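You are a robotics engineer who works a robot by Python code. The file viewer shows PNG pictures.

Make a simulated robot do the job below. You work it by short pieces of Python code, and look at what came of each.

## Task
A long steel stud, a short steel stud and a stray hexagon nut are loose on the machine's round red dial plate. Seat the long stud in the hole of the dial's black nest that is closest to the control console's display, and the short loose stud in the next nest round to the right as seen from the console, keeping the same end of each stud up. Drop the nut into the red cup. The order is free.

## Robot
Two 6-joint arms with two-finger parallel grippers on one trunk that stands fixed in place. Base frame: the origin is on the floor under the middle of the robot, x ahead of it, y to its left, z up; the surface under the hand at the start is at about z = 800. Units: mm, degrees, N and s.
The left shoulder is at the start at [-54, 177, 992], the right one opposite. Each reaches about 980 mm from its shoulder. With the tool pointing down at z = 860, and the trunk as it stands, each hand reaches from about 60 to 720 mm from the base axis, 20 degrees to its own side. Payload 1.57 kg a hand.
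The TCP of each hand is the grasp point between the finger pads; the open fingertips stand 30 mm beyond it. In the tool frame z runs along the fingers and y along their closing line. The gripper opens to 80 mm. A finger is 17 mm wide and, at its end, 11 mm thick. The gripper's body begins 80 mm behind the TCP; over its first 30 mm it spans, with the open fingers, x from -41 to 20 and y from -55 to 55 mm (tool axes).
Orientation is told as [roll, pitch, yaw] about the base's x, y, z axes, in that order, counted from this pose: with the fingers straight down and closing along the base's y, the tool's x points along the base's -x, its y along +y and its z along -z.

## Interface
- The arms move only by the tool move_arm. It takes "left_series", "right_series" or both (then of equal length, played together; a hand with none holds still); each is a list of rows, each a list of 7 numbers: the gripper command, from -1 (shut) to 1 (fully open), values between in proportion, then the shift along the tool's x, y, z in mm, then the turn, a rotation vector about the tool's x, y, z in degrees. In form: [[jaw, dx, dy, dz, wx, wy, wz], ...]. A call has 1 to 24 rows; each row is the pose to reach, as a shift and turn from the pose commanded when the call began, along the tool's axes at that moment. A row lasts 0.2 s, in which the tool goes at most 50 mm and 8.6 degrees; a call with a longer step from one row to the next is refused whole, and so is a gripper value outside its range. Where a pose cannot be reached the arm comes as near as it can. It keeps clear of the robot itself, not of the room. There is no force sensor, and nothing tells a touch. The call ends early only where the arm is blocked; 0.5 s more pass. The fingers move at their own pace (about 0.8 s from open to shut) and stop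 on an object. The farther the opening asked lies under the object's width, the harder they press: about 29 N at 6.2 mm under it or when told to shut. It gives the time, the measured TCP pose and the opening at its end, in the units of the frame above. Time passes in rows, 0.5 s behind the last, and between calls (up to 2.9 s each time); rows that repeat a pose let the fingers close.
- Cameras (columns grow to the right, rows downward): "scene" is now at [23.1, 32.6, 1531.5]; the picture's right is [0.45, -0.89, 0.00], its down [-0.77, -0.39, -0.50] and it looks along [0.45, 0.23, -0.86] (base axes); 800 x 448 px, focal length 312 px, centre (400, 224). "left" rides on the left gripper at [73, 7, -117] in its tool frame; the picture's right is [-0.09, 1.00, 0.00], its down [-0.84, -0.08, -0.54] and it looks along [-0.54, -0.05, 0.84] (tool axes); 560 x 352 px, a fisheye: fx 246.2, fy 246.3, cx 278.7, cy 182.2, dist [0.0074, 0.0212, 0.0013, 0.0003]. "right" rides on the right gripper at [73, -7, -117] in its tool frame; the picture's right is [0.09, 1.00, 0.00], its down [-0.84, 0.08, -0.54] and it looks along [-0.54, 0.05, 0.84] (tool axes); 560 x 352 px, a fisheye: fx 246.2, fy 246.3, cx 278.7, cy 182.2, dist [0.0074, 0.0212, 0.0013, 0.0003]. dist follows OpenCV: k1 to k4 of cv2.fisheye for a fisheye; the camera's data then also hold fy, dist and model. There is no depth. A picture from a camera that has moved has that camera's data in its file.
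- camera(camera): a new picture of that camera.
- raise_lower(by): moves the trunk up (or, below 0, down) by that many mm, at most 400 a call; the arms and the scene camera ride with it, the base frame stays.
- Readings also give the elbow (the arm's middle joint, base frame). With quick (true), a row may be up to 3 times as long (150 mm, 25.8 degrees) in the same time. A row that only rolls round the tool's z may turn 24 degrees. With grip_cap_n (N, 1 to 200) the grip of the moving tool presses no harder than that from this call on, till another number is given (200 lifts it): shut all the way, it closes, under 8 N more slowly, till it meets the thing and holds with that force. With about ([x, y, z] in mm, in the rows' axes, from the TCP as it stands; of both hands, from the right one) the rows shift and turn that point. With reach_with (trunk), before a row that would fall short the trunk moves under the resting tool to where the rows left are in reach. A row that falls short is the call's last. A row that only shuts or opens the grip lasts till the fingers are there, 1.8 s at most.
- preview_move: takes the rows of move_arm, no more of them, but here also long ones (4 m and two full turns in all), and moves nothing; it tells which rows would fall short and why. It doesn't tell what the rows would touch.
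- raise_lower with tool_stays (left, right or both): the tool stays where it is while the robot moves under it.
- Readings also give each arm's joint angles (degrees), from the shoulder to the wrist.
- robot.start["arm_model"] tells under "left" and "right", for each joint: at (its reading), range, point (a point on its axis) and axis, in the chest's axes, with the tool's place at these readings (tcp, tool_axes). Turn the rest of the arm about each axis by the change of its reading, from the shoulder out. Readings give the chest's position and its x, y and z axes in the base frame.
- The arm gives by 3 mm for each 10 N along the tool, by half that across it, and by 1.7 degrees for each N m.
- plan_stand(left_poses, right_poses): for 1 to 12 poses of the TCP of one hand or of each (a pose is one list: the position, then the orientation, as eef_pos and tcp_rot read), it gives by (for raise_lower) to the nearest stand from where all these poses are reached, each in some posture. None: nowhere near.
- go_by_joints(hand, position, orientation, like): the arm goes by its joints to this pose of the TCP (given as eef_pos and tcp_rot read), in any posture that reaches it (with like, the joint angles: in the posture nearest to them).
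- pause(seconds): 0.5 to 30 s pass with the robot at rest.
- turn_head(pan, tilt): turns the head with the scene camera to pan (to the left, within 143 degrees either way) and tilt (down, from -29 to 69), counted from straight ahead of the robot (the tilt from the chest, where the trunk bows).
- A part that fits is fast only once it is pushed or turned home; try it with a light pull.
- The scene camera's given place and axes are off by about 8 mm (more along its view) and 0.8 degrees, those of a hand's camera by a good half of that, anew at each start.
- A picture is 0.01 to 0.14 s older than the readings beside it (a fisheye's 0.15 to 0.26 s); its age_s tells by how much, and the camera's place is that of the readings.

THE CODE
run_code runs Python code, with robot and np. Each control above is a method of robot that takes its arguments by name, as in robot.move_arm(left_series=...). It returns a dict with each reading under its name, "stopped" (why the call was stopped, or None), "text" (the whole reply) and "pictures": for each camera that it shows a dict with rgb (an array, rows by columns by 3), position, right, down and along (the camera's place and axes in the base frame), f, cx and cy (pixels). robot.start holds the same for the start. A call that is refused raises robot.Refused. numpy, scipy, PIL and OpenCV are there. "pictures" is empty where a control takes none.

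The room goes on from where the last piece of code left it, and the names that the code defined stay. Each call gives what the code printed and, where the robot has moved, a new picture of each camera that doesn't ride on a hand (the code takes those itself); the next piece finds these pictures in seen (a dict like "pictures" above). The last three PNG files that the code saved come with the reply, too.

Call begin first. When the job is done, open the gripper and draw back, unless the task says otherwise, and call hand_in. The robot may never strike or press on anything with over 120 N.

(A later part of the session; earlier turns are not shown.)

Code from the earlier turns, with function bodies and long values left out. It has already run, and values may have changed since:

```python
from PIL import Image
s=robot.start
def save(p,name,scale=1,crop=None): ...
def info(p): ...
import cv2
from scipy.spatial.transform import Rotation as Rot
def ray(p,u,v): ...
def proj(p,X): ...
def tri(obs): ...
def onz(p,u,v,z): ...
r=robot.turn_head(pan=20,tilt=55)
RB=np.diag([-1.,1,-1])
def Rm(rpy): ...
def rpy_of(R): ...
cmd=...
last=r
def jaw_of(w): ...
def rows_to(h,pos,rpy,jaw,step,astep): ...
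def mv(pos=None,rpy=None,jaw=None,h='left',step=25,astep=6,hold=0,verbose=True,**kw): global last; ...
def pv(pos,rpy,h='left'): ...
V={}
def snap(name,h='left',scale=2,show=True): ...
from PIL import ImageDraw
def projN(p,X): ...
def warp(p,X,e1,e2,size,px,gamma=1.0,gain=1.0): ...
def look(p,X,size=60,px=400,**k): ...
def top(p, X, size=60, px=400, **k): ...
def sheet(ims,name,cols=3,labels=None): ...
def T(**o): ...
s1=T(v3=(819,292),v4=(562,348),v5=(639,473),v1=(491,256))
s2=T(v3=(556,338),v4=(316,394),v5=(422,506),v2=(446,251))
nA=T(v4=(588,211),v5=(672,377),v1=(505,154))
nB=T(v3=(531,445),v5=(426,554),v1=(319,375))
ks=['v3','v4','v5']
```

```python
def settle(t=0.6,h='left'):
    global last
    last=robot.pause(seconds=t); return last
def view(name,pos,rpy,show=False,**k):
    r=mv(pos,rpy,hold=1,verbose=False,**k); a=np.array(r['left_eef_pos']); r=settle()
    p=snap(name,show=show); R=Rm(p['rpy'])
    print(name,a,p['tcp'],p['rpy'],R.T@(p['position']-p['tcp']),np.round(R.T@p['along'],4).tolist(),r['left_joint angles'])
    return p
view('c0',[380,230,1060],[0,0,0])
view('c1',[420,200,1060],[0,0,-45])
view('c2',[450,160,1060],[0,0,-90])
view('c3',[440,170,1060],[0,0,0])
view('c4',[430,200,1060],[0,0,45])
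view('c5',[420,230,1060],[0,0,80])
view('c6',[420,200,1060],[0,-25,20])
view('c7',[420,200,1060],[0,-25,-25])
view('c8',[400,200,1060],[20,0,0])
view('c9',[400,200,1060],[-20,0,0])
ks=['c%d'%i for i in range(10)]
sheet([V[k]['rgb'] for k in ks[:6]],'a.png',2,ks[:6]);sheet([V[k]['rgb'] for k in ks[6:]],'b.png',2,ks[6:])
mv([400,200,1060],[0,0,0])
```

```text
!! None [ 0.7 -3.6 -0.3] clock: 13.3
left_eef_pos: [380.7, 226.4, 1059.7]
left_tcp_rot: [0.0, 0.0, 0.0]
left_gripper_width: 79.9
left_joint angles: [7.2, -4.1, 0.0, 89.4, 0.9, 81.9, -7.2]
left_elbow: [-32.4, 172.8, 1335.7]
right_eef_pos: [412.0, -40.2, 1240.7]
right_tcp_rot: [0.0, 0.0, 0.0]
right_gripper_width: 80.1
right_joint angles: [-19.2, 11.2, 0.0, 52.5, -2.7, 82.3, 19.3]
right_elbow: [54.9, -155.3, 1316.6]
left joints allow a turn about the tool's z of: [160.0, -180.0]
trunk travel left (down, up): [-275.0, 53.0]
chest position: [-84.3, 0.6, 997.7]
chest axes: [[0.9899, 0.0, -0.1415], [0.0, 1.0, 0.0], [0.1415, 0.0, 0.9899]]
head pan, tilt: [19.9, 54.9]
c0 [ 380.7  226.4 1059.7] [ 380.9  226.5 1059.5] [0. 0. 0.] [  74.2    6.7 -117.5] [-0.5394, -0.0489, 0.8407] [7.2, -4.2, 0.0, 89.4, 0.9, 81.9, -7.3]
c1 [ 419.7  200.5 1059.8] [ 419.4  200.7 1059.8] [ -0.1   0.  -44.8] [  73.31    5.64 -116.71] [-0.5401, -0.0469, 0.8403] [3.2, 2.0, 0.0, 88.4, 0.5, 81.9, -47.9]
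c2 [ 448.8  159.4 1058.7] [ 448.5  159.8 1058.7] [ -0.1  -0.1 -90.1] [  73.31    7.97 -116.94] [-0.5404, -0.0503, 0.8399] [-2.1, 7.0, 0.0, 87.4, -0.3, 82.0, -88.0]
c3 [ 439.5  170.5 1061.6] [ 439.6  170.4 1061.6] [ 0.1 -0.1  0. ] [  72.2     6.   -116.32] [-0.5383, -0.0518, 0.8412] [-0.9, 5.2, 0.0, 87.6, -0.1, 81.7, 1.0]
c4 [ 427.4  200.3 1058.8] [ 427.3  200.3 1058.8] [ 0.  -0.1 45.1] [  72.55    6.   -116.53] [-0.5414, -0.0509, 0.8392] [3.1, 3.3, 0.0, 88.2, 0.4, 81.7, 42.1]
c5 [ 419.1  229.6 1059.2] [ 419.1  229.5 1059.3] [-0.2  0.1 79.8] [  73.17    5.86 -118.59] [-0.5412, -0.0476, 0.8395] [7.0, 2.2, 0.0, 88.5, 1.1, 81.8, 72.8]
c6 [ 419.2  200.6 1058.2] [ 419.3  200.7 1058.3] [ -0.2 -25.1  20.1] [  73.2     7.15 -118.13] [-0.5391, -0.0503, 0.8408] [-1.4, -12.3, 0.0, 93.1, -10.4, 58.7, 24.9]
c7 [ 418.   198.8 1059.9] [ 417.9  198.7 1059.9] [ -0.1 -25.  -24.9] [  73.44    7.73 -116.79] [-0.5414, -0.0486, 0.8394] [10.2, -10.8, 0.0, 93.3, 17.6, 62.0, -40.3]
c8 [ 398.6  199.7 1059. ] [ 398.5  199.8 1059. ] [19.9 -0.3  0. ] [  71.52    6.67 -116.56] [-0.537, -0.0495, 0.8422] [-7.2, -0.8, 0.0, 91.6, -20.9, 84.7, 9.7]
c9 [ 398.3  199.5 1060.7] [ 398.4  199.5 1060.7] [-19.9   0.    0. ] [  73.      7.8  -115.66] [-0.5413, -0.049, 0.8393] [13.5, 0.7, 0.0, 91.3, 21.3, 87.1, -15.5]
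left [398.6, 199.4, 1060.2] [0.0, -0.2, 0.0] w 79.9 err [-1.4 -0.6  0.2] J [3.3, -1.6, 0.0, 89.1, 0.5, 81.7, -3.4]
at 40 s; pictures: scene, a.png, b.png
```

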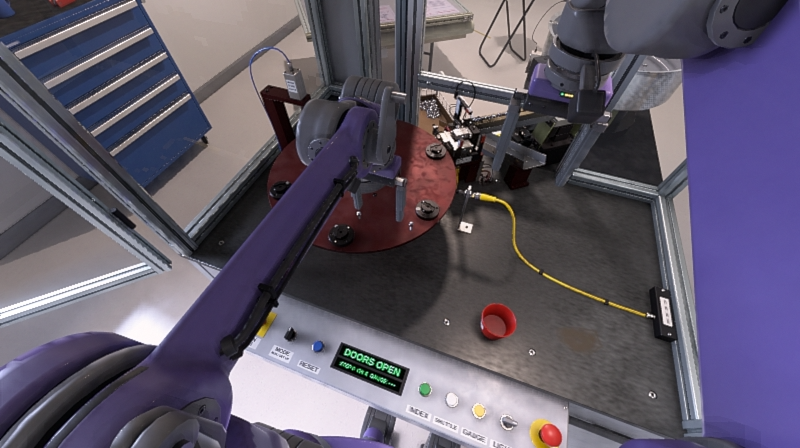

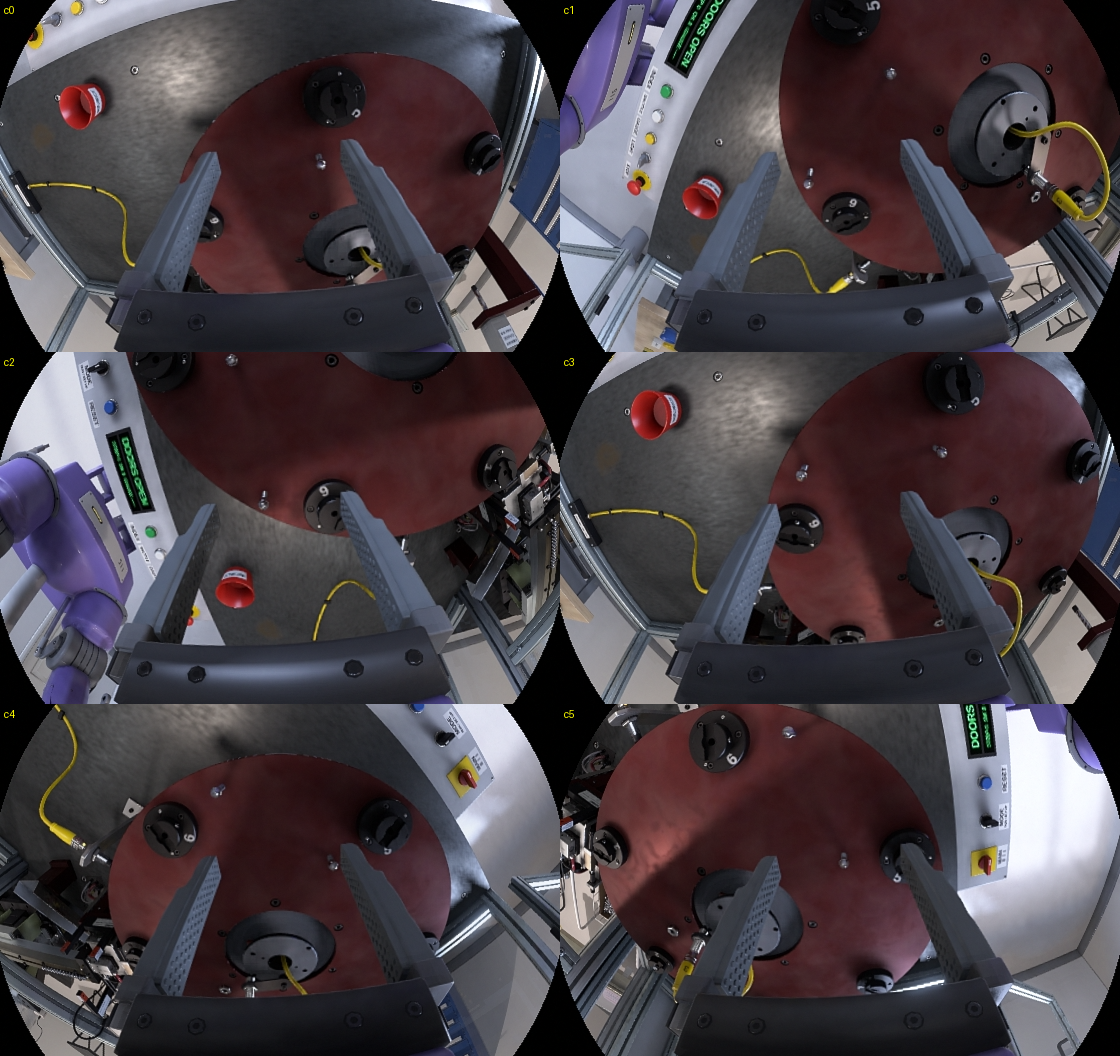

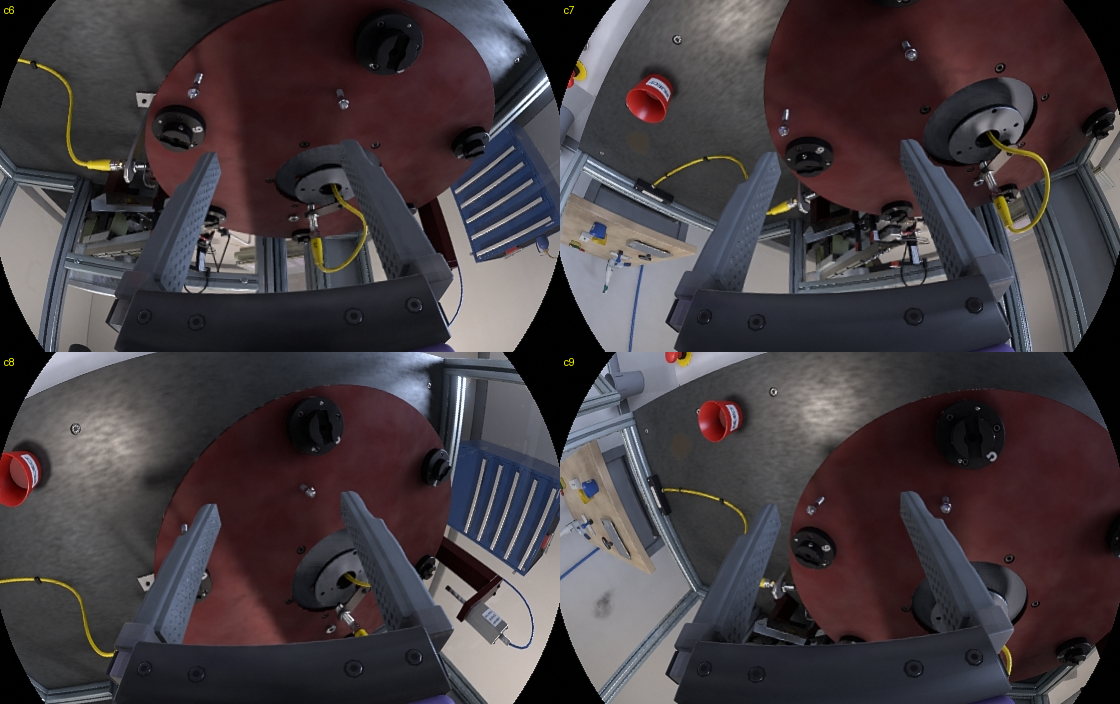

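```python
from scipy.optimize import least_squares
def h2(a): return (a[0]/2-.25,a[1]/2-.25)
OBS={ # native px
 'scrA':dict(v1=h2((506,353)),v2=h2((647,317)),v4=h2((565,449)),v5=h2((626,532)),c0=(314,215),c1=(378,130),c2=(331,8),c4=(275,198),c6=(305,145),c7=(365,110),c8=(300,198)),
 'scrB':dict(v1=h2((626,317)),v2=h2((767,283)),v4=h2((712,410)),v3=h2((899,362)),c1=(425,59),c3=(433,147),c4=(338,223),c5=(250,219),c6=(375,145),c7=(440,67),c9=(449,206)),
 'tab1':dict(v1=h2((239,131)),v2=h2((319,85)),v3=h2((350,92)),v4=h2((225,152)),v5=h2((282,237)),c0=(134,70),c1=(159,142),c3=(157,24),c7=(117,39),c8=(75,76),c9=(213,39)),
 'holeA':dict(v4=h2((588,211)),v5=h2((672,377)),v1=h2((505,154))),
 's1':dict(v3=h2((819,292)),v4=h2((562,348)),v5=h2((639,473)),v1=h2((491,256)),c0=(321,163),c1=(331,74),c2=(231,8),c3=(381,100),c4=(333,162),c5=(283,158),c6=(344,104),c7=(351,54),c8=(311,141),c9=(386,156)),
 's2':dict(v3=h2((556,338)),v4=h2((316,394)),v5=h2((422,506)),v2=h2((446,251)),c1=(248,184),c2=(263,153),c3=(241,123),c4=(216,89),c5=(228,28),c6=(193,92),c7=(223,130),c9=(252,159)),
}
def Cm(p): 
    M=np.stack([p['right'],p['down'],p['along']],1); u,_,vt=np.linalg.svd(M); return u@vt
def withpose(p,pos,M):
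    q=dict(p);q['position']=pos;q['right'],q['down'],q['along']=M[:,0],M[:,1],M[:,2];return q
def corr(p,c):
    M=Cm(p); return withpose(p,p['position']+M@c[3:6],M@Rot.from_rotvec(c[:3],degrees=True).as_matrix())
names=list(OBS)
X0=np.array([tri([(V[k],*a) for k,a in OBS[n].items()])[0] for n in names])
def res(x):
    c=x[:6];X=x[6:].reshape(-1,3);o=[]
    Q={k:corr(V[k],c) for k in V}
    for i,n in enumerate(names):
        for k,a in OBS[n].items(): o+=list(projN(Q[k],X[i])-a)
    return np.array(o+list(c[3:]/5))
f=least_squares(res,np.r_[np.zeros(6),X0.ravel()],loss='soft_l1')
print(f.x[:6],np.sqrt(np.mean(f.fun**2)),np.sqrt(np.mean(res(np.r_[np.zeros(6),X0.ravel()])**2)));print(dict(zip(names,f.x[6:].reshape(-1,3))))
i=0
for n in names:
    print(n,{k:np.round(f.fun[i+2*j:i+2*j+2],1).tolist() for j,k in enumerate(OBS[n])}); i+=2*len(OBS[n])
CC=f.x[:6]
```

```text
[ 0.07  0.78  0.54 -2.77 -0.58  1.75] 1.271513592799099 1.4764230975255883
{'scrA': array([504.45, 259.05, 948.4 ]), 'scrB': array([485.21, 346.8 , 946.04]), 'tab1': array([310.02,  -2.1 , 790.71]), 'holeA': array([358.88, 278.93, 973.99]), 's1': array([422.94, 264.27, 967.98]), 's2': array([433.81, 137.73, 974.27])}
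scrA {'v1': [2.1, 2.1], 'v2': [3.0, -0.7], 'v4': [-0.4, 1.5], 'v5': [-0.5, -0.7], 'c0': [-0.2, 0.2], 'c1': [0.0, 0.2], 'c2': [-0.5, 0.1], 'c4': [-0.0, 1.4], 'c6': [-1.7, -0.7], 'c7': [-0.6, -0.2], 'c8': [0.5, -0.9]}
scrB {'v1': [3.6, 1.8], 'v2': [2.5, -1.0], 'v4': [0.4, -0.0], 'v3': [1.5, 2.1], 'c1': [-0.7, -0.3], 'c3': [-1.0, 0.2], 'c4': [-0.4, 0.2], 'c5': [2.3, 0.7], 'c6': [-1.1, -0.6], 'c7': [-1.4, 0.3], 'c9': [-0.6, -0.5]}
tab1 {'v1': [-0.5, -0.1], 'v2': [1.6, -1.1], 'v3': [1.0, 1.0], 'v4': [-0.9, 1.1], 'v5': [-0.8, -1.6], 'c0': [0.3, 0.0], 'c1': [-0.7, -0.3], 'c3': [0.5, 1.3], 'c7': [-0.1, -0.9], 'c8': [-0.9, -0.0], 'c9': [-0.1, 0.8]}
holeA {'v4': [-1.6, 1.1], 'v5': [0.3, -0.1], 'v1': [1.4, -2.1]}
s1 {'v3': [3.9, 2.5], 'v4': [-0.2, 0.7], 'v5': [-0.2, -2.5], 'v1': [3.5, 1.0], 'c0': [-0.2, 0.7], 'c1': [0.2, 0.1], 'c2': [-0.3, -0.5], 'c3': [-0.1, 0.1], 'c4': [-0.1, -0.4], 'c5': [1.7, 0.5], 'c6': [-1.5, -0.6], 'c7': [0.1, 0.5], 'c8': [-1.0, -1.7], 'c9': [-0.4, -0.8]}
s2 {'v3': [4.0, 3.5], 'v4': [-0.3, 1.6], 'v5': [-1.1, -1.2], 'v2': [3.4, -1.5], 'c1': [0.7, -0.2], 'c2': [0.1, -0.8], 'c3': [-0.1, 0.6], 'c4': [-0.9, -0.7], 'c5': [1.1, -0.2], 'c6': [-0.7, 0.0], 'c7': [0.7, -0.2], 'c9': [-1.0, -1.0]}
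at 40 s; pictures: none, as the robot has not moved
```

```python
Q={k:corr(V[k],CC) for k in V}
sheet([top(Q[k],[520,270,947],440,600,gamma=.6) for k in ['c1','c4','c5','v1']],'a.png',2,['c1','c4','c5','v1'])
sheet([top(Q[k],[359,279,958],80,400,gamma=.5) for k in ['v4','c0','c9']]+[top(Q[k],[495,120,958],80,400,gamma=.5) for k in ['c5','c4','c1']],'b.png',3)
```

```text
at 40 s; pictures: a.png, b.png
```

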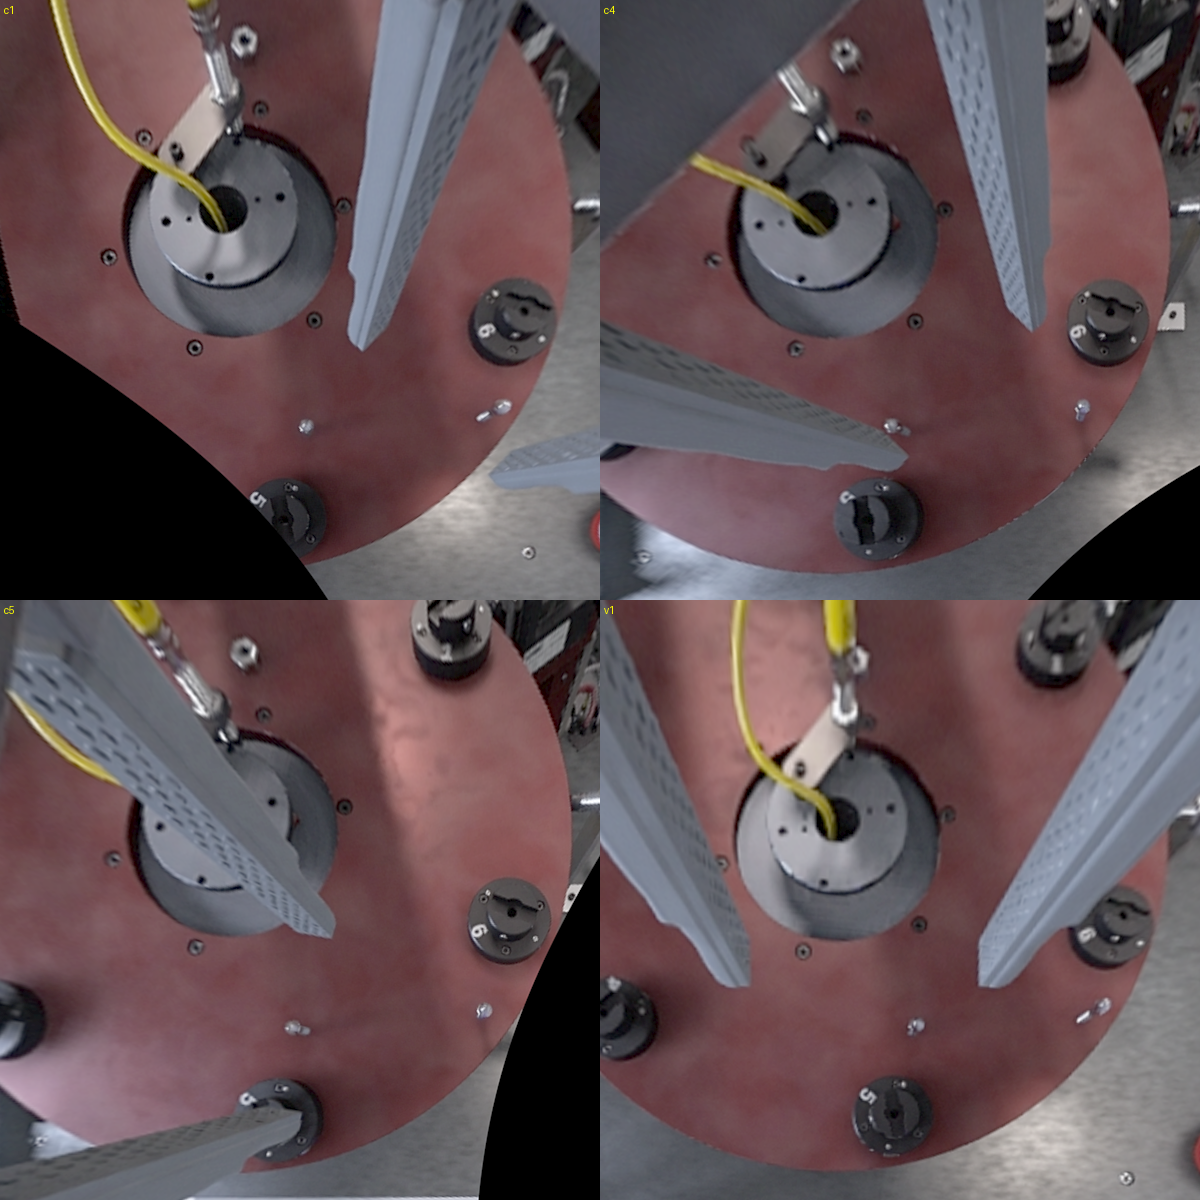

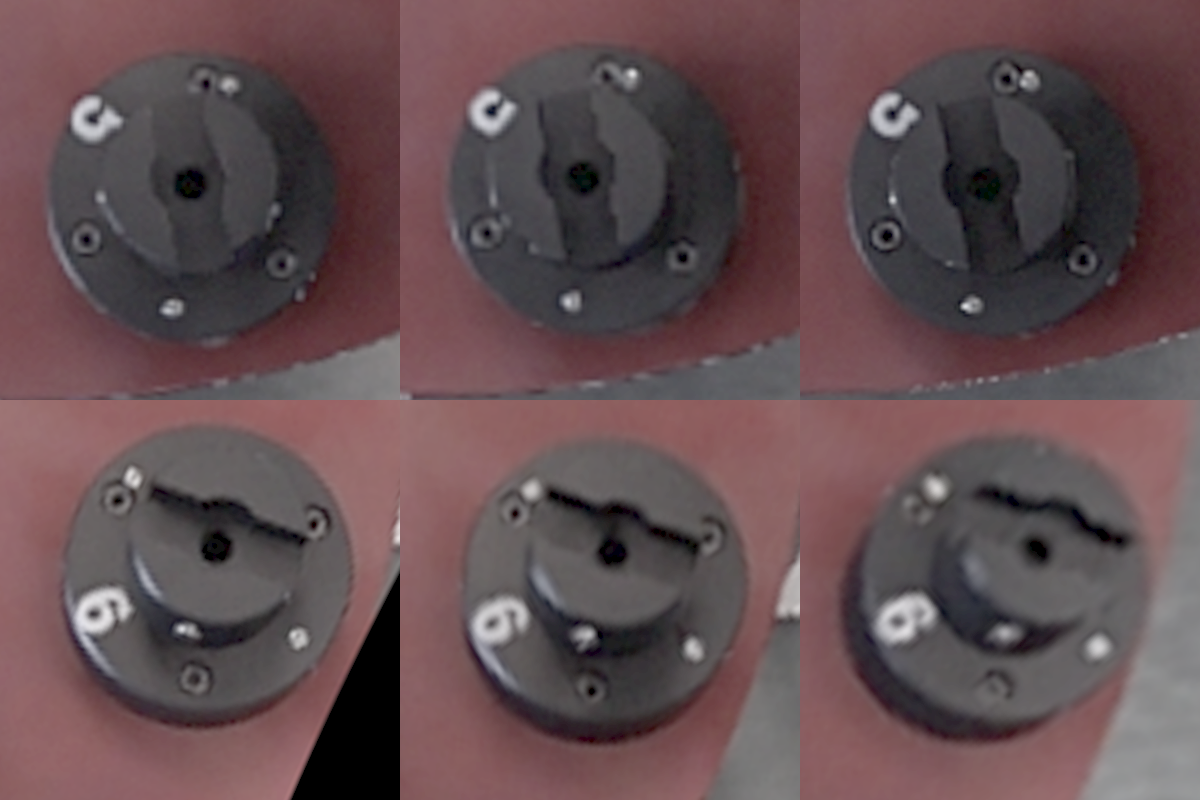

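```python
def fromtop(c,r,X,size,px): return np.array([X[0]-(r-(px-1)/2)*size/px, X[1]-(c-(px-1)/2)*size/px, X[2]])
LM={}
def addlm(n,k,X,size,z=None):
    if z is not None: X=onz(Q[k],*projN(Q[k],X),z)
    LM[n]=dict(ref=k,uv=projN(Q[k],X),X=np.array(X,float),size=size)
for i,(c,r_) in enumerate([(314,320),(195,348),(109,257),(144,137),(261,108),(344,205)]): addlm('scr%d'%i,'c1',fromtop(c,r_,[520,270,947],440,600),16)
for i,(c,r_) in enumerate([(210,276),(166,221),(280,197)]): addlm('hub%d'%i,'c1',fromtop(c,r_,[520,270,947],440,600),11,z=965)
for n,(c,r_),sz in [('Adig',(95,118),14),('As0',(87,239),9),('As1',(281,263),9),('As2',(212,82),12),('Ad',(172,307),8)]: addlm(n,'v4',fromtop(c,r_,[359,279,958],80,400),sz)
addlm('Ah','v4',fromtop(190,183,[359,279,958],80,400),10,z=970)
for n,(c,r_),sz in [('Bdig',(103,210),14),('Bs0',(121,92),11),('Bs1',(195,278),9),('Bd',(297,238),8)]: addlm(n,'c5',fromtop(c,r_,[495,120,958],80,400),sz)
addlm('Bh','c5',fromtop(215,147,[495,120,958],80,400),10,z=970)
addlm('tab1','v3',onz(Q['v3'],*h2((350,92)),791),26)
addlm('tab2','v3',onz(Q['v3'],*h2((155,156)),791),26)
addlm('tab3','v4',onz(Q['v4'],*h2((991,102)),791),30)
addlm('foot','v3',onz(Q['v3'],*h2((443,409)),793),20)
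addlm('btnG','v5',onz(Q['v5'],*h2((262,57)),780),40)
MASK=np.zeros((352,560),np.uint8)
for poly in [[(408,298),(440,298),(448,345),(372,590),(372,704),(205,704),(210,630),(240,535),(345,370)],[(676,274),(722,274),(780,335),(860,470),(915,540),(915,704),(770,704),(770,560),(674,325)],[(230,570),(520,582),(850,540),(915,704),(230,704)]]:
    cv2.fillPoly(MASK,[np.array(poly)//2],1)
def gray(im): return cv2.cvtColor(im,cv2.COLOR_RGB2GRAY).astype(np.float32)
RES=0.25
def tmpl(n):
    l=LM[n];p=Q[l['ref']];X=onz(p,*l['uv'],l['X'][2]);px=int(l['size']/RES)
    return gray(top(p,X,px*RES,px,gamma=.6))
def match(p,n,search=5,mask=None):
    l=LM[n];X=l['X'];px=int(l['size']/RES);m=int(search/RES);s=l['size']/2
    cor=projN(p,X+np.array([[s,s,0],[s,-s,0],[-s,s,0],[-s,-s,0],[0,0,0]]))
    if (cor[:,0]<2).any() or (cor[:,0]>557).any() or (cor[:,1]<2).any() or (cor[:,1]>349).any() or np.hypot(*(cor[4]-[279,182]))>290: return None
    mask=MASK if mask is None else mask
    if mask[cor[:,1].astype(int),cor[:,0].astype(int)].any(): return None
    d=X-p['position']
    if -d[2]/np.linalg.norm(d)<0.55: return None
    im=gray(top(p,X,(px+2*m)*RES,px+2*m,gamma=.6))
    c=cv2.matchTemplate(im,tmpl(n),cv2.TM_CCOEFF_NORMED)
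    i,j=np.unravel_index(c.argmax(),c.shape)
    if min(i,j)==0 or max(i,j)==2*m: return None
    di=(c[i-1,j]-c[i+1,j])/(2*(c[i-1,j]-2*c[i,j]+c[i+1,j]));dj=(c[i,j-1]-c[i,j+1])/(2*(c[i,j-1]-2*c[i,j]+c[i,j+1]))
    Y=X+np.array([-(i+di-m)*RES,-(j+dj-m)*RES,0])
    return projN(p,Y),float(c[i,j])
def BA(keys,search,thr=.65):
    global CC
    ob=[]
    ln=list(LM)
    for ki,k in enumerate(keys):
        for ni,n in enumerate(ln):
            m=match(Q[k],n,search*(2 if LM[n]['X'][2]<900 else 1))
            if m and m[1]>thr: ob.append((ki,ni,*m[0],m[1]))
    ob=np.array(ob);K=len(keys);X0=np.array([LM[n]['X'] for n in ln])
    sig=[(4,.8) if k[0]=='v' else (1,.15) for k in keys]
    def poses(x):
        o=[]
        for ki,k in enumerate(keys):
            q=corr(V[k],x[:6]);e=x[6+6*ki:12+6*ki]
            o.append(withpose(q,q['position']+e[3:],Rot.from_rotvec(e[:3],degrees=True).as_matrix()@Cm(q)))
        return o
    def res(x):
        X=x[6+6*K:].reshape(-1,3);o=[];P=poses(x)
        for ki in range(K):
            b=ob[ob[:,0]==ki];e=x[6+6*ki:12+6*ki]
            o.append(((projN(P[ki],X[b[:,1].astype(int)])-b[:,2:4])/.25).ravel())
        for ki in range(K):
            e=x[6+6*ki:12+6*ki];o+=[e[:3]/sig[ki][1],e[3:]/sig[ki][0]]
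        o+=[x[3:6]/4,((X-X0)/30).ravel()]
        return np.concatenate(o)
    f=least_squares(res,np.r_[CC,np.zeros(6*K),X0.ravel()],loss='soft_l1',max_nfev=60)
    CC=f.x[:6];P=poses(f.x)
    for ki,k in enumerate(keys): Q[k]=P[ki]
    X=f.x[6+6*K:].reshape(-1,3);e=np.linalg.norm(f.fun[:2*len(ob)].reshape(-1,2),axis=1)*.25
    for ni,n in enumerate(ln): LM[n]['X']=X[ni]
    return f,ob,e
keys=list(V)
for sr in [6,4,2.5]:
    f,ob,e=BA(keys,sr); print(len(ob),np.median(e),CC)
for ki,k in enumerate(keys): print(k,(ob[:,0]==ki).sum(),f.x[6+6*ki:12+6*ki],np.round(np.median(e[ob[:,0]==ki]),2))
for ni,n in enumerate(LM): print(n,(ob[:,1]==ni).sum(),LM[n]['X'],np.round(e[ob[:,1]==ni],1))
```

```text
177 0.09763284420331822 [-0.17 -0.07  0.25  0.87 -1.28  1.97]
188 0.10247645313241073 [-0.19 -0.04  0.29  0.64 -1.31  2.  ]
187 0.10002696455657961 [-0.19 -0.05  0.33  0.64 -1.42  2.09]
v1 17 [0.12 0.15 0.02 0.01 4.37 6.4 ] 0.12
v2 16 [ 0.12 -0.04  0.07 -1.62  4.92  0.18] 0.12
v3 13 [0.23 0.26 0.1  2.65 2.11 4.84] 0.19
v4 13 [-0.09 -0.07  0.04  1.15 -0.68  0.19] 0.05
v5 8 [ 0.12  0.14 -0.01 -0.98 -0.42  0.23] 0.09
c0 13 [ 0.06 -0.04  0.08  0.03 -0.17 -0.51] 0.11
c1 17 [-0.04  0.02 -0.08  0.78  0.3   0.25] 0.1
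c2 5 [ 0.    0.04 -0.04 -0.48  0.29  0.15] 0.12
c3 14 [ 0.06 -0.07  0.06 -0.01 -0.48 -0.47] 0.1
c4 18 [-0.06 -0.04  0.03 -0.06  0.22  0.55] 0.11
c5 10 [-0.01  0.04  0.02 -0.5  -0.02 -1.62] 0.08
c6 9 [ 0.01  0.08 -0.04  0.4  -0.66 -0.03] 0.07
c7 10 [ 0.02 -0.02  0.    0.43 -0.23 -0.19] 0.1
c8 9 [-0.01 -0.03  0.03 -0.98 -0.12  0.13] 0.06
c9 15 [-0.05  0.01 -0.06  0.18  0.31  0.57] 0.06
scr0 10 [504.59 258.38 947.93] [0.  0.  0.  0.2 0.1 0.1 0.  0.1 0.  0.1]
scr1 9 [484.24 344.43 948.  ] [0.1 0.1 0.3 0.1 0.  0.  0.  0.1 0. ]
scr2 7 [549.7  405.46 947.55] [0.2 0.  0.1 0.1 0.1 0.  0.1]
scr3 1 [638.62 381.07 944.76] [0.]
scr4 4 [656.49 295.47 947.98] [0.1 0.1 0.2 0.1]
scr5 10 [587.27 236.07 948.14] [0.1 0.4 0.1 0.1 0.1 0.  0.1 0.  0.1 0.1]
hub0 7 [524.78 328.05 963.4 ] [0.2 0.1 0.1 0.2 0.  0.1 0.1]
hub1 5 [561.54 356.99 963.33] [0.  0.1 0.  0.1 0.2]
hub2 7 [577.74 280.67 963.61] [0.1 0.  0.  0.  0.  0.1 0. ]
Adig 7 [376.08 298.68 961.02] [0.2 0.1 0.1 0.1 0.2 0.2 0.1]
As0 5 [352.54 300.5  959.37] [0.1 0.2 0.  0.1 0.1]
As1 12 [347.62 262.14 960.18] [0.1 0.1 0.1 0.  0.1 0.  0.1 0.1 0.3 0.  0.  0.1]
As2 11 [383.17 275.62 960.6 ] [0.2 0.2 0.1 0.1 0.3 0.1 0.2 0.1 0.1 0.1 0.1]
Ad 10 [338.88 283.67 961.21] [0.1 0.1 0.2 0.1 0.1 0.1 0.  0.1 0.1 0.1]
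Ah 7 [360.99 279.79 968.95] [0.2 0.3 0.1 0.1 0.2 0.3 0.2]
Bdig 11 [490.07 139.73 961.36] [0.1 0.2 0.1 0.1 0.1 0.  0.1 0.1 0.  0.  0. ]
Bs0 10 [513.44 136.09 960.79] [0.2 0.  0.1 0.2 0.1 0.1 0.2 0.1 0.1 0. ]
Bs1 6 [477.09 121.55 959.8 ] [0.2 0.2 0.2 0.1 0.1 0. ]
Bd 9 [484.41 101.89 961.17] [0.2 0.4 0.1 0.2 0.1 0.1 0.1 0.2 0.2]
Bh 9 [498.16 119.5  970.22] [0.3 0.6 0.5 0.3 0.1 0.1 0.6 0.2 0.2]
tab1 9 [309.94  -1.23 797.16] [0.1 0.2 0.  0.1 0.  0.1 0.  0.1 0. ]
tab2 6 [ 309.95 -203.35  796.55] [0.1 0.1 0.2 0.1 0.  0.1]
tab3 9 [308.32 655.92 794.43] [0.1 0.1 1.3 0.  0.1 0.1 0.1 0.2 0.1]
foot 3 [582.33  25.73 831.06] [0.7 0.3 0.9]
btnG 3 [158.58   4.03 767.28] [0.1 0.2 0.1]
at 40 s; pictures: none, as the robot has not moved
```

```python
def locate(k,mask=None,verbose=True,thr=.7,searches=(4,2)):
    q0=corr(V[k],CC);q=q0
    for sr in searches:
        ob=[]
        for n in LM:
            if n in('foot','btnG','scr3'): continue
            m=match(q,n,sr*(2 if LM[n]['X'][2]<900 else 1),mask)
            if m and m[1]>thr: ob.append((n,m[0]))
        if not ob: Q[k]=q0; print('no landmarks'); return q0
        X=np.array([LM[n]['X'] for n,_ in ob]);U=np.array([u for _,u in ob])
        def pose(e): return withpose(q0,q0['position']+e[3:],Rot.from_rotvec(e[:3],degrees=True).as_matrix()@Cm(q0))
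        f=least_squares(lambda e:np.r_[((projN(pose(e),X)-U)/.2).ravel(),e[:3]/.12,e[3:]/.8],np.zeros(6),loss='soft_l1')
        q=pose(f.x)
    Q[k]=q
    if verbose: print(k,'n',len(ob),'corr',f.x,'med',np.round(np.median(np.linalg.norm(f.fun[:2*len(ob)].reshape(-1,2),axis=1))*.2,2))
    return q
def view(name,pos=None,rpy=None,show=False,mask=None,loc=True,**k):
    if pos is not None or rpy is not None: mv(pos,rpy,hold=1,verbose=False,**k)
    r=settle(); p=snap(name,show=show)
    print(name,p['tcp'],p['rpy'],'w',p['w'],r['left_joint angles'])
    if loc: locate(name,mask)
    else: Q[name]=corr(p,CC)
    return Q[name]
S1=tri([(Q[k],*a) for k,a in OBS['s1'].items()]);S2=tri([(Q[k],*a) for k,a in OBS['s2'].items()]);print(S1,S2)
print(pv([400,140,1020],[0,-45,0]))
view('d0',[400,140,1020],[0,-45,0],show=True)
view('d1',[410,215,1025],[0,-45,20],show=True)
```

```text
(array([423.3 , 263.83, 968.85]), [0.25, 0.23, 0.76, 0.62, 1.47, 0.38, 0.15, 0.77, 0.44, 1.44, 0.68, 0.38, 0.77, 0.51]) (array([433.31, 138.38, 976.21]), [0.57, 0.33, 0.29, 0.36, 0.58, 0.46, 0.29, 0.83, 0.46, 0.88, 0.49, 1.45])
every row is in reach
d0 [ 400.1  140.2 1020.3] [ -0.5 -44.8   0.4] w 79.9 [-7.7, -22.4, 0.0, 107.1, -9.9, 37.6, 12.7]
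no landmarks
d1 [ 409.3  214.9 1024. ] [ -0.1 -45.3  20.1] w 79.9 [-3.1, -19.7, 0.0, 107.2, -25.1, 41.7, 35.7]
d1 n 2 corr [-0.03 -0.02 -0.04  1.05 -0.4  -0.32] med 0.05
at 45 s; pictures: scene, d0.png, d1.png
```

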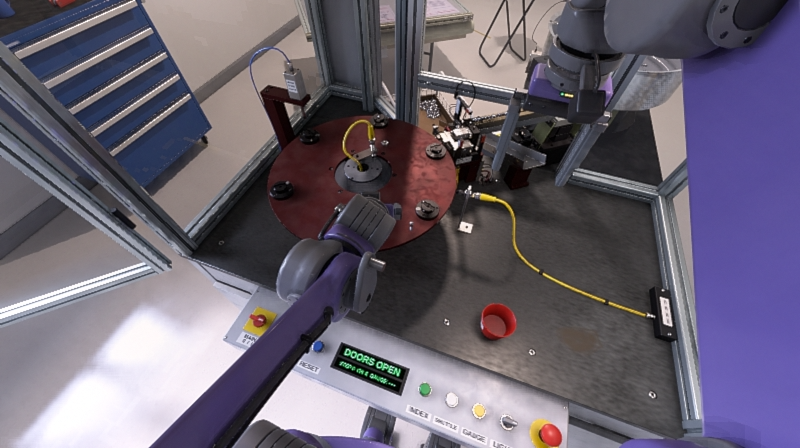

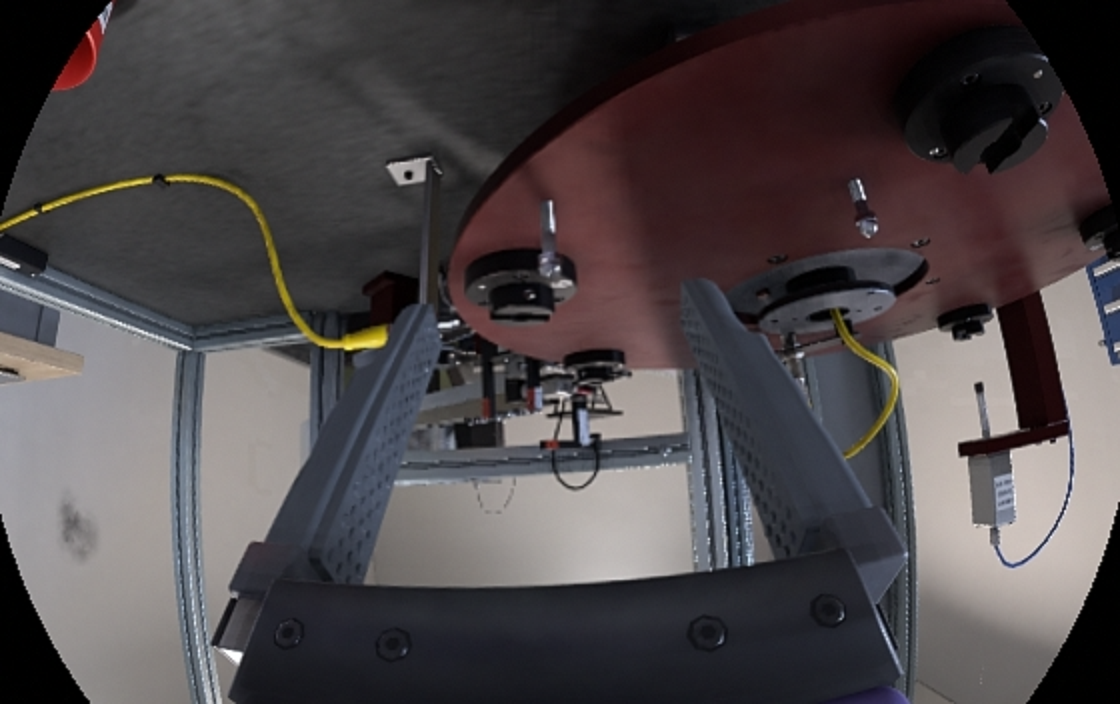

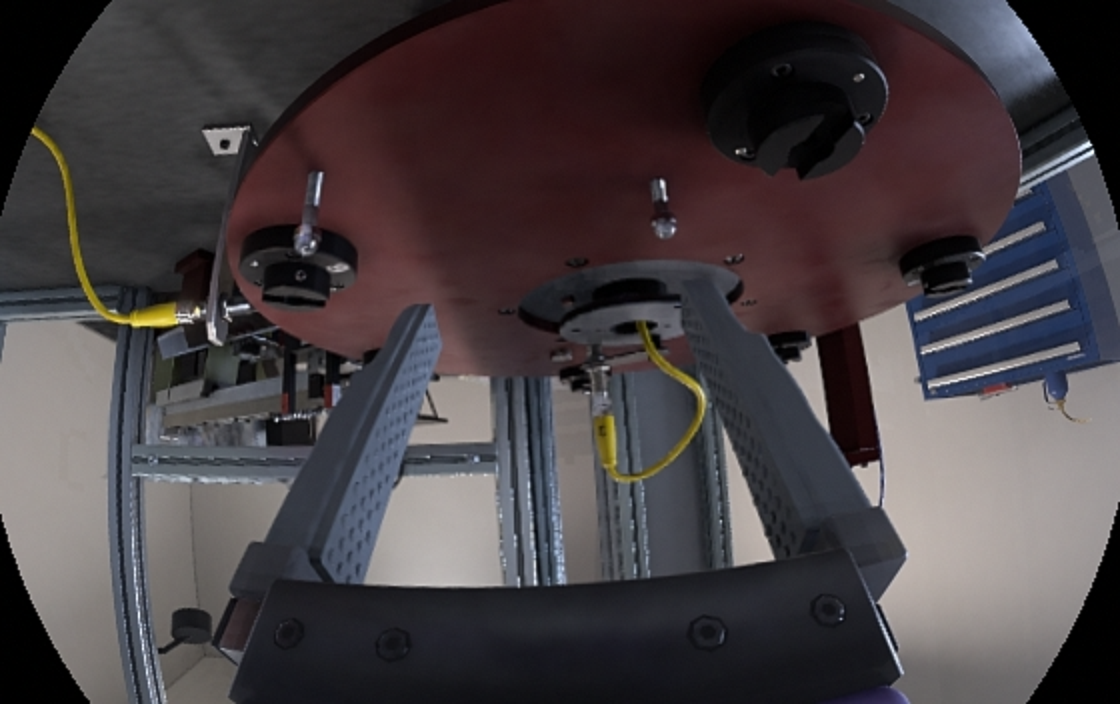

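```python
def side(p,X,size=50,px=400,grid=5,**k):
    a=np.array(X,float)-p['position'];a[2]=0;a/=np.linalg.norm(a)
    e1=np.cross(a,[0,0,1.]);im=warp(p,X,e1,np.array([0,0,-1.]),size,px,**k)
    I=Image.fromarray(im);d=ImageDraw.Draw(I)
    for z in np.arange(np.ceil((X[2]-size/2)/grid)*grid,X[2]+size/2,grid):
        y=(px-1)/2-(z-X[2])*px/size;d.line([(0,y),(25,y)],fill=(0,255,0));d.line([(px-25,y),(px,y)],fill=(0,255,0));d.text((27,y-5),'%d'%z,fill=(0,255,0))
    for u in np.arange(-10,11,1):
        x=(px-1)/2+u*px/size;d.line([(x,px-(14 if u%5==0 else 6)),(x,px)],fill=(0,255,0));d.line([(x,0),(x,(14 if u%5==0 else 6))],fill=(0,255,0))
    return np.array(I)
ks=['d0','d1','c6']
sheet([side(Q[k],[423.3,263.8,965],gamma=.7) for k in ks]+[side(Q[k],[433.3,138.4,965],gamma=.7) for k in ks],'a.png')
sheet([side(Q[k],[361,279.8,965],70,600,gamma=.45) for k in ks[:2]]+[side(Q[k],[498.2,119.5,965],70,600,gamma=.45) for k in ks[:2]],'b.png',2)
```

```text
at 45 s; pictures: a.png, b.png
```

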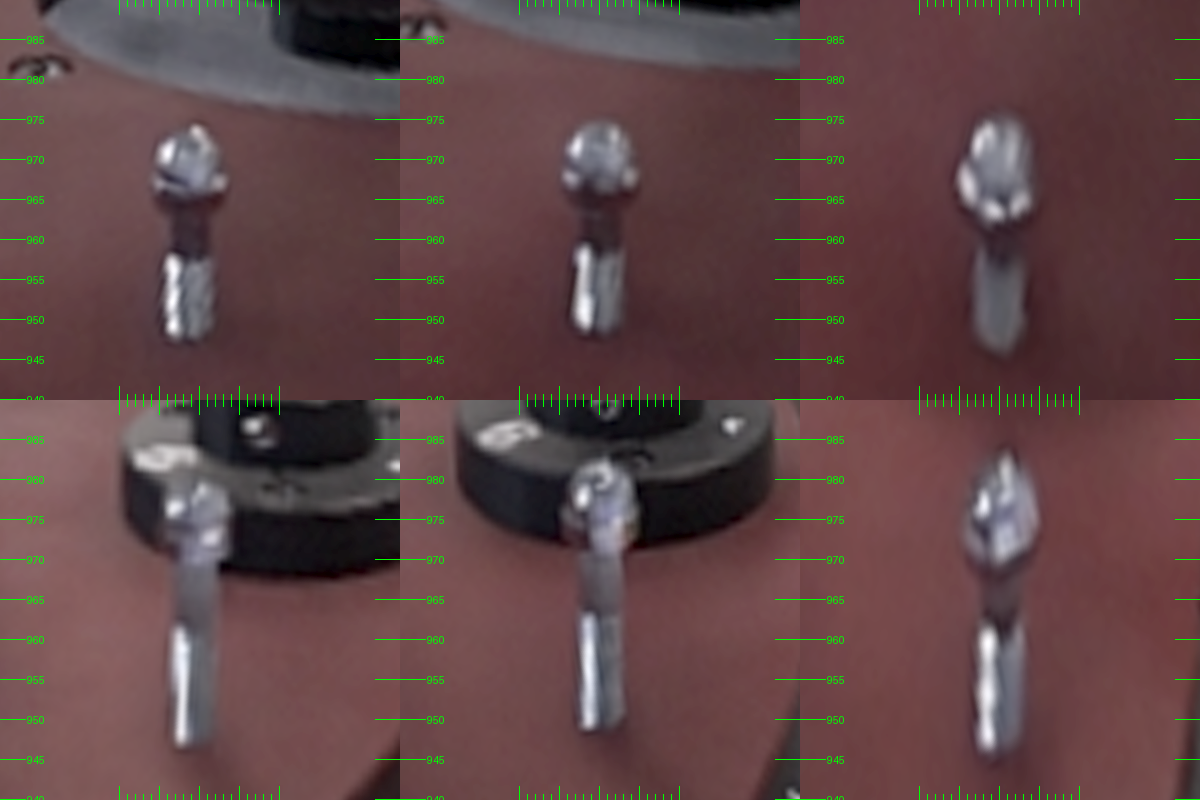

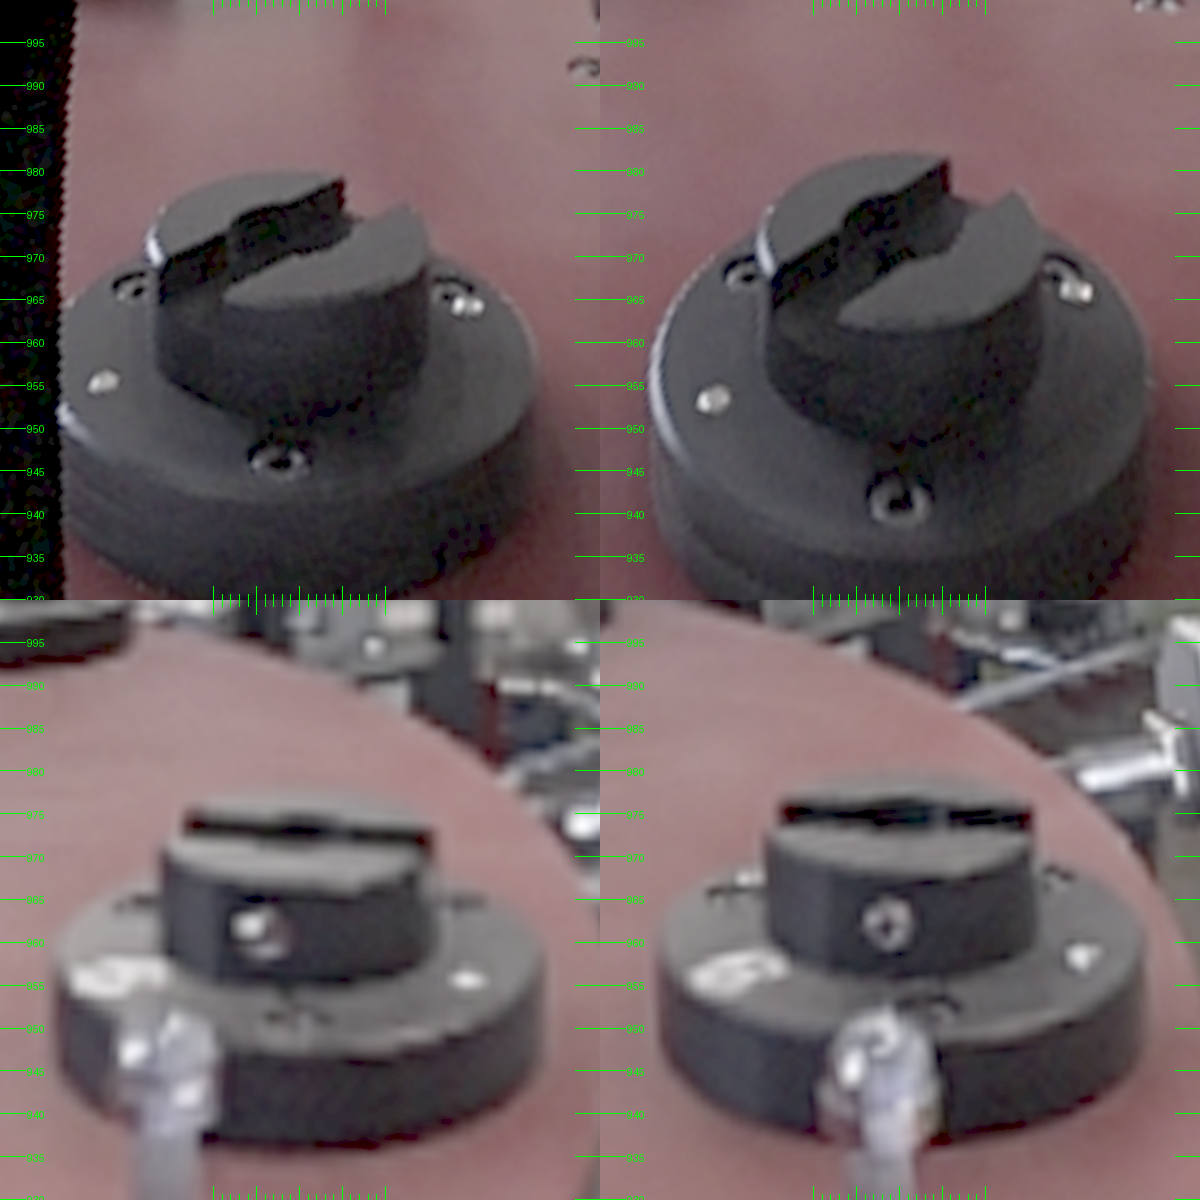

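```python
def TQ(**o): return tri([(Q[k],*a) for k,a in o.items()])
print('nut',TQ(c1=(475,197),c4=(224,285),c5=(112,227),v2=h2((695,501)),c7=(418,183),c8=(331,277),c6=(292,217)))
print('sensor yellow top',TQ(d1=h2((608,464)),c6=(318,264),c7=(446,224),c1=(517,216)))
print('sensor yellow bottom',TQ(d1=h2((603,416)),c6=(316,239),c7=(441,197),c1=(498,192)))
print('sensor bracket',TQ(d1=h2((597,366)),c6=(313,210),c7=(427,168),c1=(470,171)))
mv([420,200,1100],[0,0,0])
print(robot.plan_stand(left_poses=[[705,305,980,0,0,0]])['text'])
for rp in [[0,0,0],[0,-10,0],[0,-20,0],[0,0,60]]:
    print(rp,pv([705,305,980],rp))
print(pv([600,200,1100],[0,0,45]))
```

```text
nut (array([695.51, 305.62, 953.2 ]), [0.33, 1.09, 0.9, 0.28, 1.69, 1.6, 2.69])
sensor yellow top (array([ 625.72,  314.06, 1053.55]), [0.63, 1.68, 1.67, 0.24])
sensor yellow bottom (array([ 630.91,  317.95, 1015.15]), [2.48, 0.97, 2.0, 1.45])
sensor bracket (array([612.49, 309.66, 978.6 ]), [3.7, 2.51, 3.04, 0.55])
left [418.0, 199.5, 1098.5] [-0.4, 0.0, -0.2] w 79.9 err [-2.  -0.5 -1.5] J [3.2, 1.4, 0.0, 81.6, 0.7, 82.0, -3.4]
by: None
[0, 0, 0] left hand would fall short: row 1 (row 1: the arm is stretched; short by 59.0 mm and 0.0 degrees; the last pose is in reach with the trunk moved by 50.0 mm; with reach_with the robot looks for a place from which the rows are in reach)
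[0, -10, 0] left hand would fall short: row 1 (row 1: the arm is stretched; short by 13.0 mm and 0.0 degrees; the last pose is in reach with the trunk moved by 50.0 mm; with reach_with the robot looks for a place from which the rows are in reach)
[0, -20, 0] every row is in reach
[0, 0, 60] left hand would fall short: row 1 (row 1: the arm is stretched; short by 59.0 mm and 11.0 degrees; the last pose is in reach with the trunk moved by 50.0 mm; with reach_with the robot looks for a place from which the rows are in reach)
every row is in reach
at 47 s; pictures: scene
```

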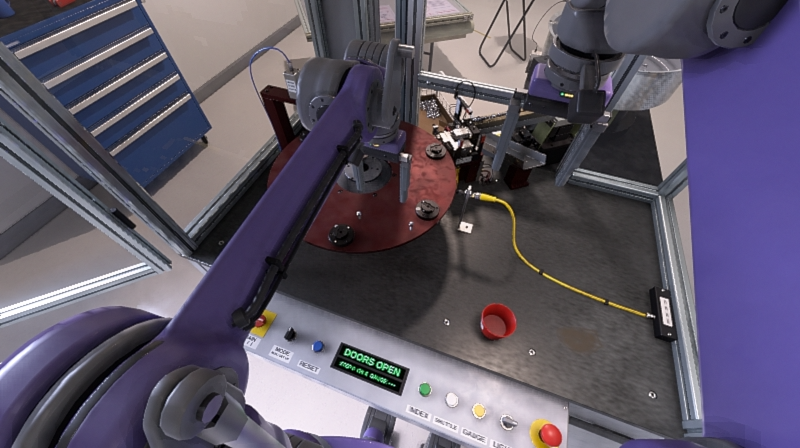

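```python
def ori(yaw,lean,roll=0):
    R=Rot.from_euler('z',yaw,degrees=True).as_matrix()@Rot.from_euler('y',-lean,degrees=True).as_matrix()@Rot.from_euler('x',roll,degrees=True).as_matrix()@RB
    return rpy_of(R)
NUT=np.array([695.5,305.6,950.5])
for yaw in [0,45,60,75,90]:
    for lean in [0,10,20,30]:
        o=ori(yaw,lean);P=NUT-30*Rm(o)[:,2]+[0,0,8.5*np.sin(np.radians(lean))]
        t=pv(P,o); ps=robot.plan_stand(left_poses=[[*map(float,P),*map(float,o)],[*map(float,P+[0,0,60]),*map(float,o)]])['text']
        print(yaw,lean,ps,'|',t[:170].replace('left hand would fall short: row 1 (row 1: ',''))
```

```text
0 0 by: None | the arm is stretched; short by 49.0 mm and 0.0 degrees; the last pose is in reach with the trunk moved by 50.0 mm; with reach_wi
0 10 by: None | every row is in reach
0 20 by: None | every row is in reach
0 30 by: 0.0 | every row is in reach
45 0 by: None | the arm is stretched; short by 48.0 mm and 6.0 degrees; the last pose is in reach with the trunk moved by 50.0 mm; with reach_wi
45 10 by: None | the arm is stretched; short by 4.0 mm and 0.0 degrees; the last pose is in reach with the trunk moved by 50.0 mm; with reach_wit
45 20 by: None | every row is in reach
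45 30 by: 0.0 | every row is in reach
60 0 by: None | the arm is stretched; short by 49.0 mm and 10.0 degrees; the last pose is in reach with the trunk moved by 50.0 mm; with reach_w
60 10 by: None | the arm is stretched; short by 13.0 mm and 2.0 degrees; the last pose is in reach with the trunk moved by 50.0 mm; with reach_wi
60 20 by: None | every row is in reach
60 30 by: None | every row is in reach
75 0 by: None | the arm is stretched; short by 49.0 mm and 11.0 degrees; the last pose is in reach with the trunk moved by 50.0 mm; with reach_w
75 10 by: None | the arm is stretched; short by 25.0 mm and 6.0 degrees; the last pose is in reach with the trunk moved by 50.0 mm; with reach_wi
75 20 by: None | every row is in reach
75 30 by: None | every row is in reach
90 0 by: None | the arm is stretched; short by 49.0 mm and 13.0 degrees; the last pose is in reach with the trunk moved by 50.0 mm; with reach_w
90 10 by: None | the arm is stretched; short by 37.0 mm and 10.0 degrees; the last pose is in reach with the trunk moved by 50.0 mm; with reach_w
90 20 by: None | the arm is stretched; short by 27.0 mm and 8.0 degrees; the last pose is in reach with the trunk moved by 50.0 mm; with reach_wi
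90 30 by: None | the arm is stretched; short by 18.0 mm and 5.0 degrees; the last pose is in reach with the trunk moved by 50.0 mm; with reach_wi
at 47 s; pictures: scene
```

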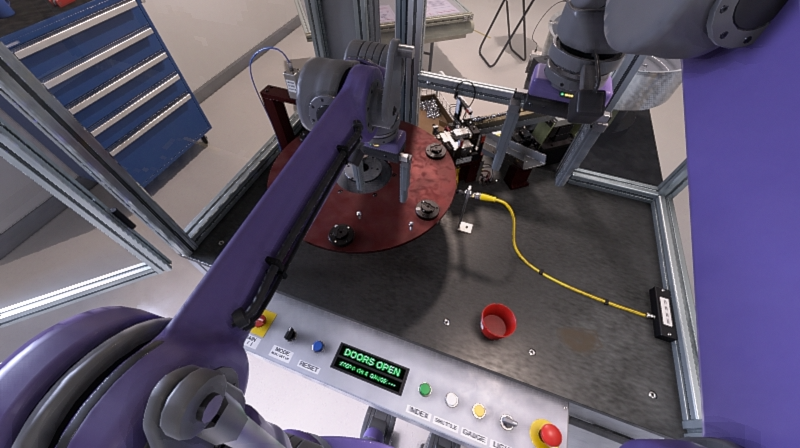

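```python
mv([560,170,1100],ori(45,10),verbose=False)
view('e0',[640,200,1090],ori(55,20),show=True)
view('e1',[690,240,1080],ori(65,28),show=True)
```

```text
e0 [ 638.3  199.4 1089.7] [  0.2 -20.   54.9] w 79.9 [-3.7, 37.2, 0.0, 68.1, -18.5, 72.2, 62.9]
e0 n 3 corr [ 0.02 -0.08  0.    1.65 -0.2   0.47] med 0.14
!! None [-12.9  -8.9  -1.7] clock: 51.8
left_eef_pos: [677.1, 231.1, 1078.3]
left_tcp_rot: [0.0, -26.4, 63.1]
left_gripper_width: 79.9
left_joint angles: [-2.9, 54.4, 0.0, 55.9, -25.8, 72.2, 71.8]
left_elbow: [248.9, 164.3, 1152.4]
left hand out of reach, approached as far as the arm can: row 3 (row 3: the arm is stretched; short by 12.0 mm and 2.0 degrees)
right_eef_pos: [412.3, -40.1, 1240.6]
right_tcp_rot: [0.0, 0.0, 0.0]
right_gripper_width: 80.1
right_joint angles: [-19.2, 11.2, 0.0, 52.5, -2.7, 82.3, 19.3]
right_elbow: [54.9, -155.3, 1316.6]
left joints allow a turn about the tool's z of: [240.0, -100.0]
trunk travel left (down, up): [-275.0, 53.0]
chest position: [-84.1, 0.6, 997.7]
chest axes: [[0.9899, 0.0, -0.1418], [0.0, 1.0, 0.0], [0.1418, 0.0, 0.9899]]
head pan, tilt: [19.9, 54.9]
e1 [ 677.4  230.7 1078.4] [  0.  -26.6  63.1] w 79.9 [-2.9, 54.3, 0.0, 56.1, -25.9, 72.2, 71.8]
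e1 n 3 corr [ 0.07 -0.03 -0.02  3.09  0.25  0.61] med 0.18
at 52 s; pictures: scene, e0.png, e1.png
```

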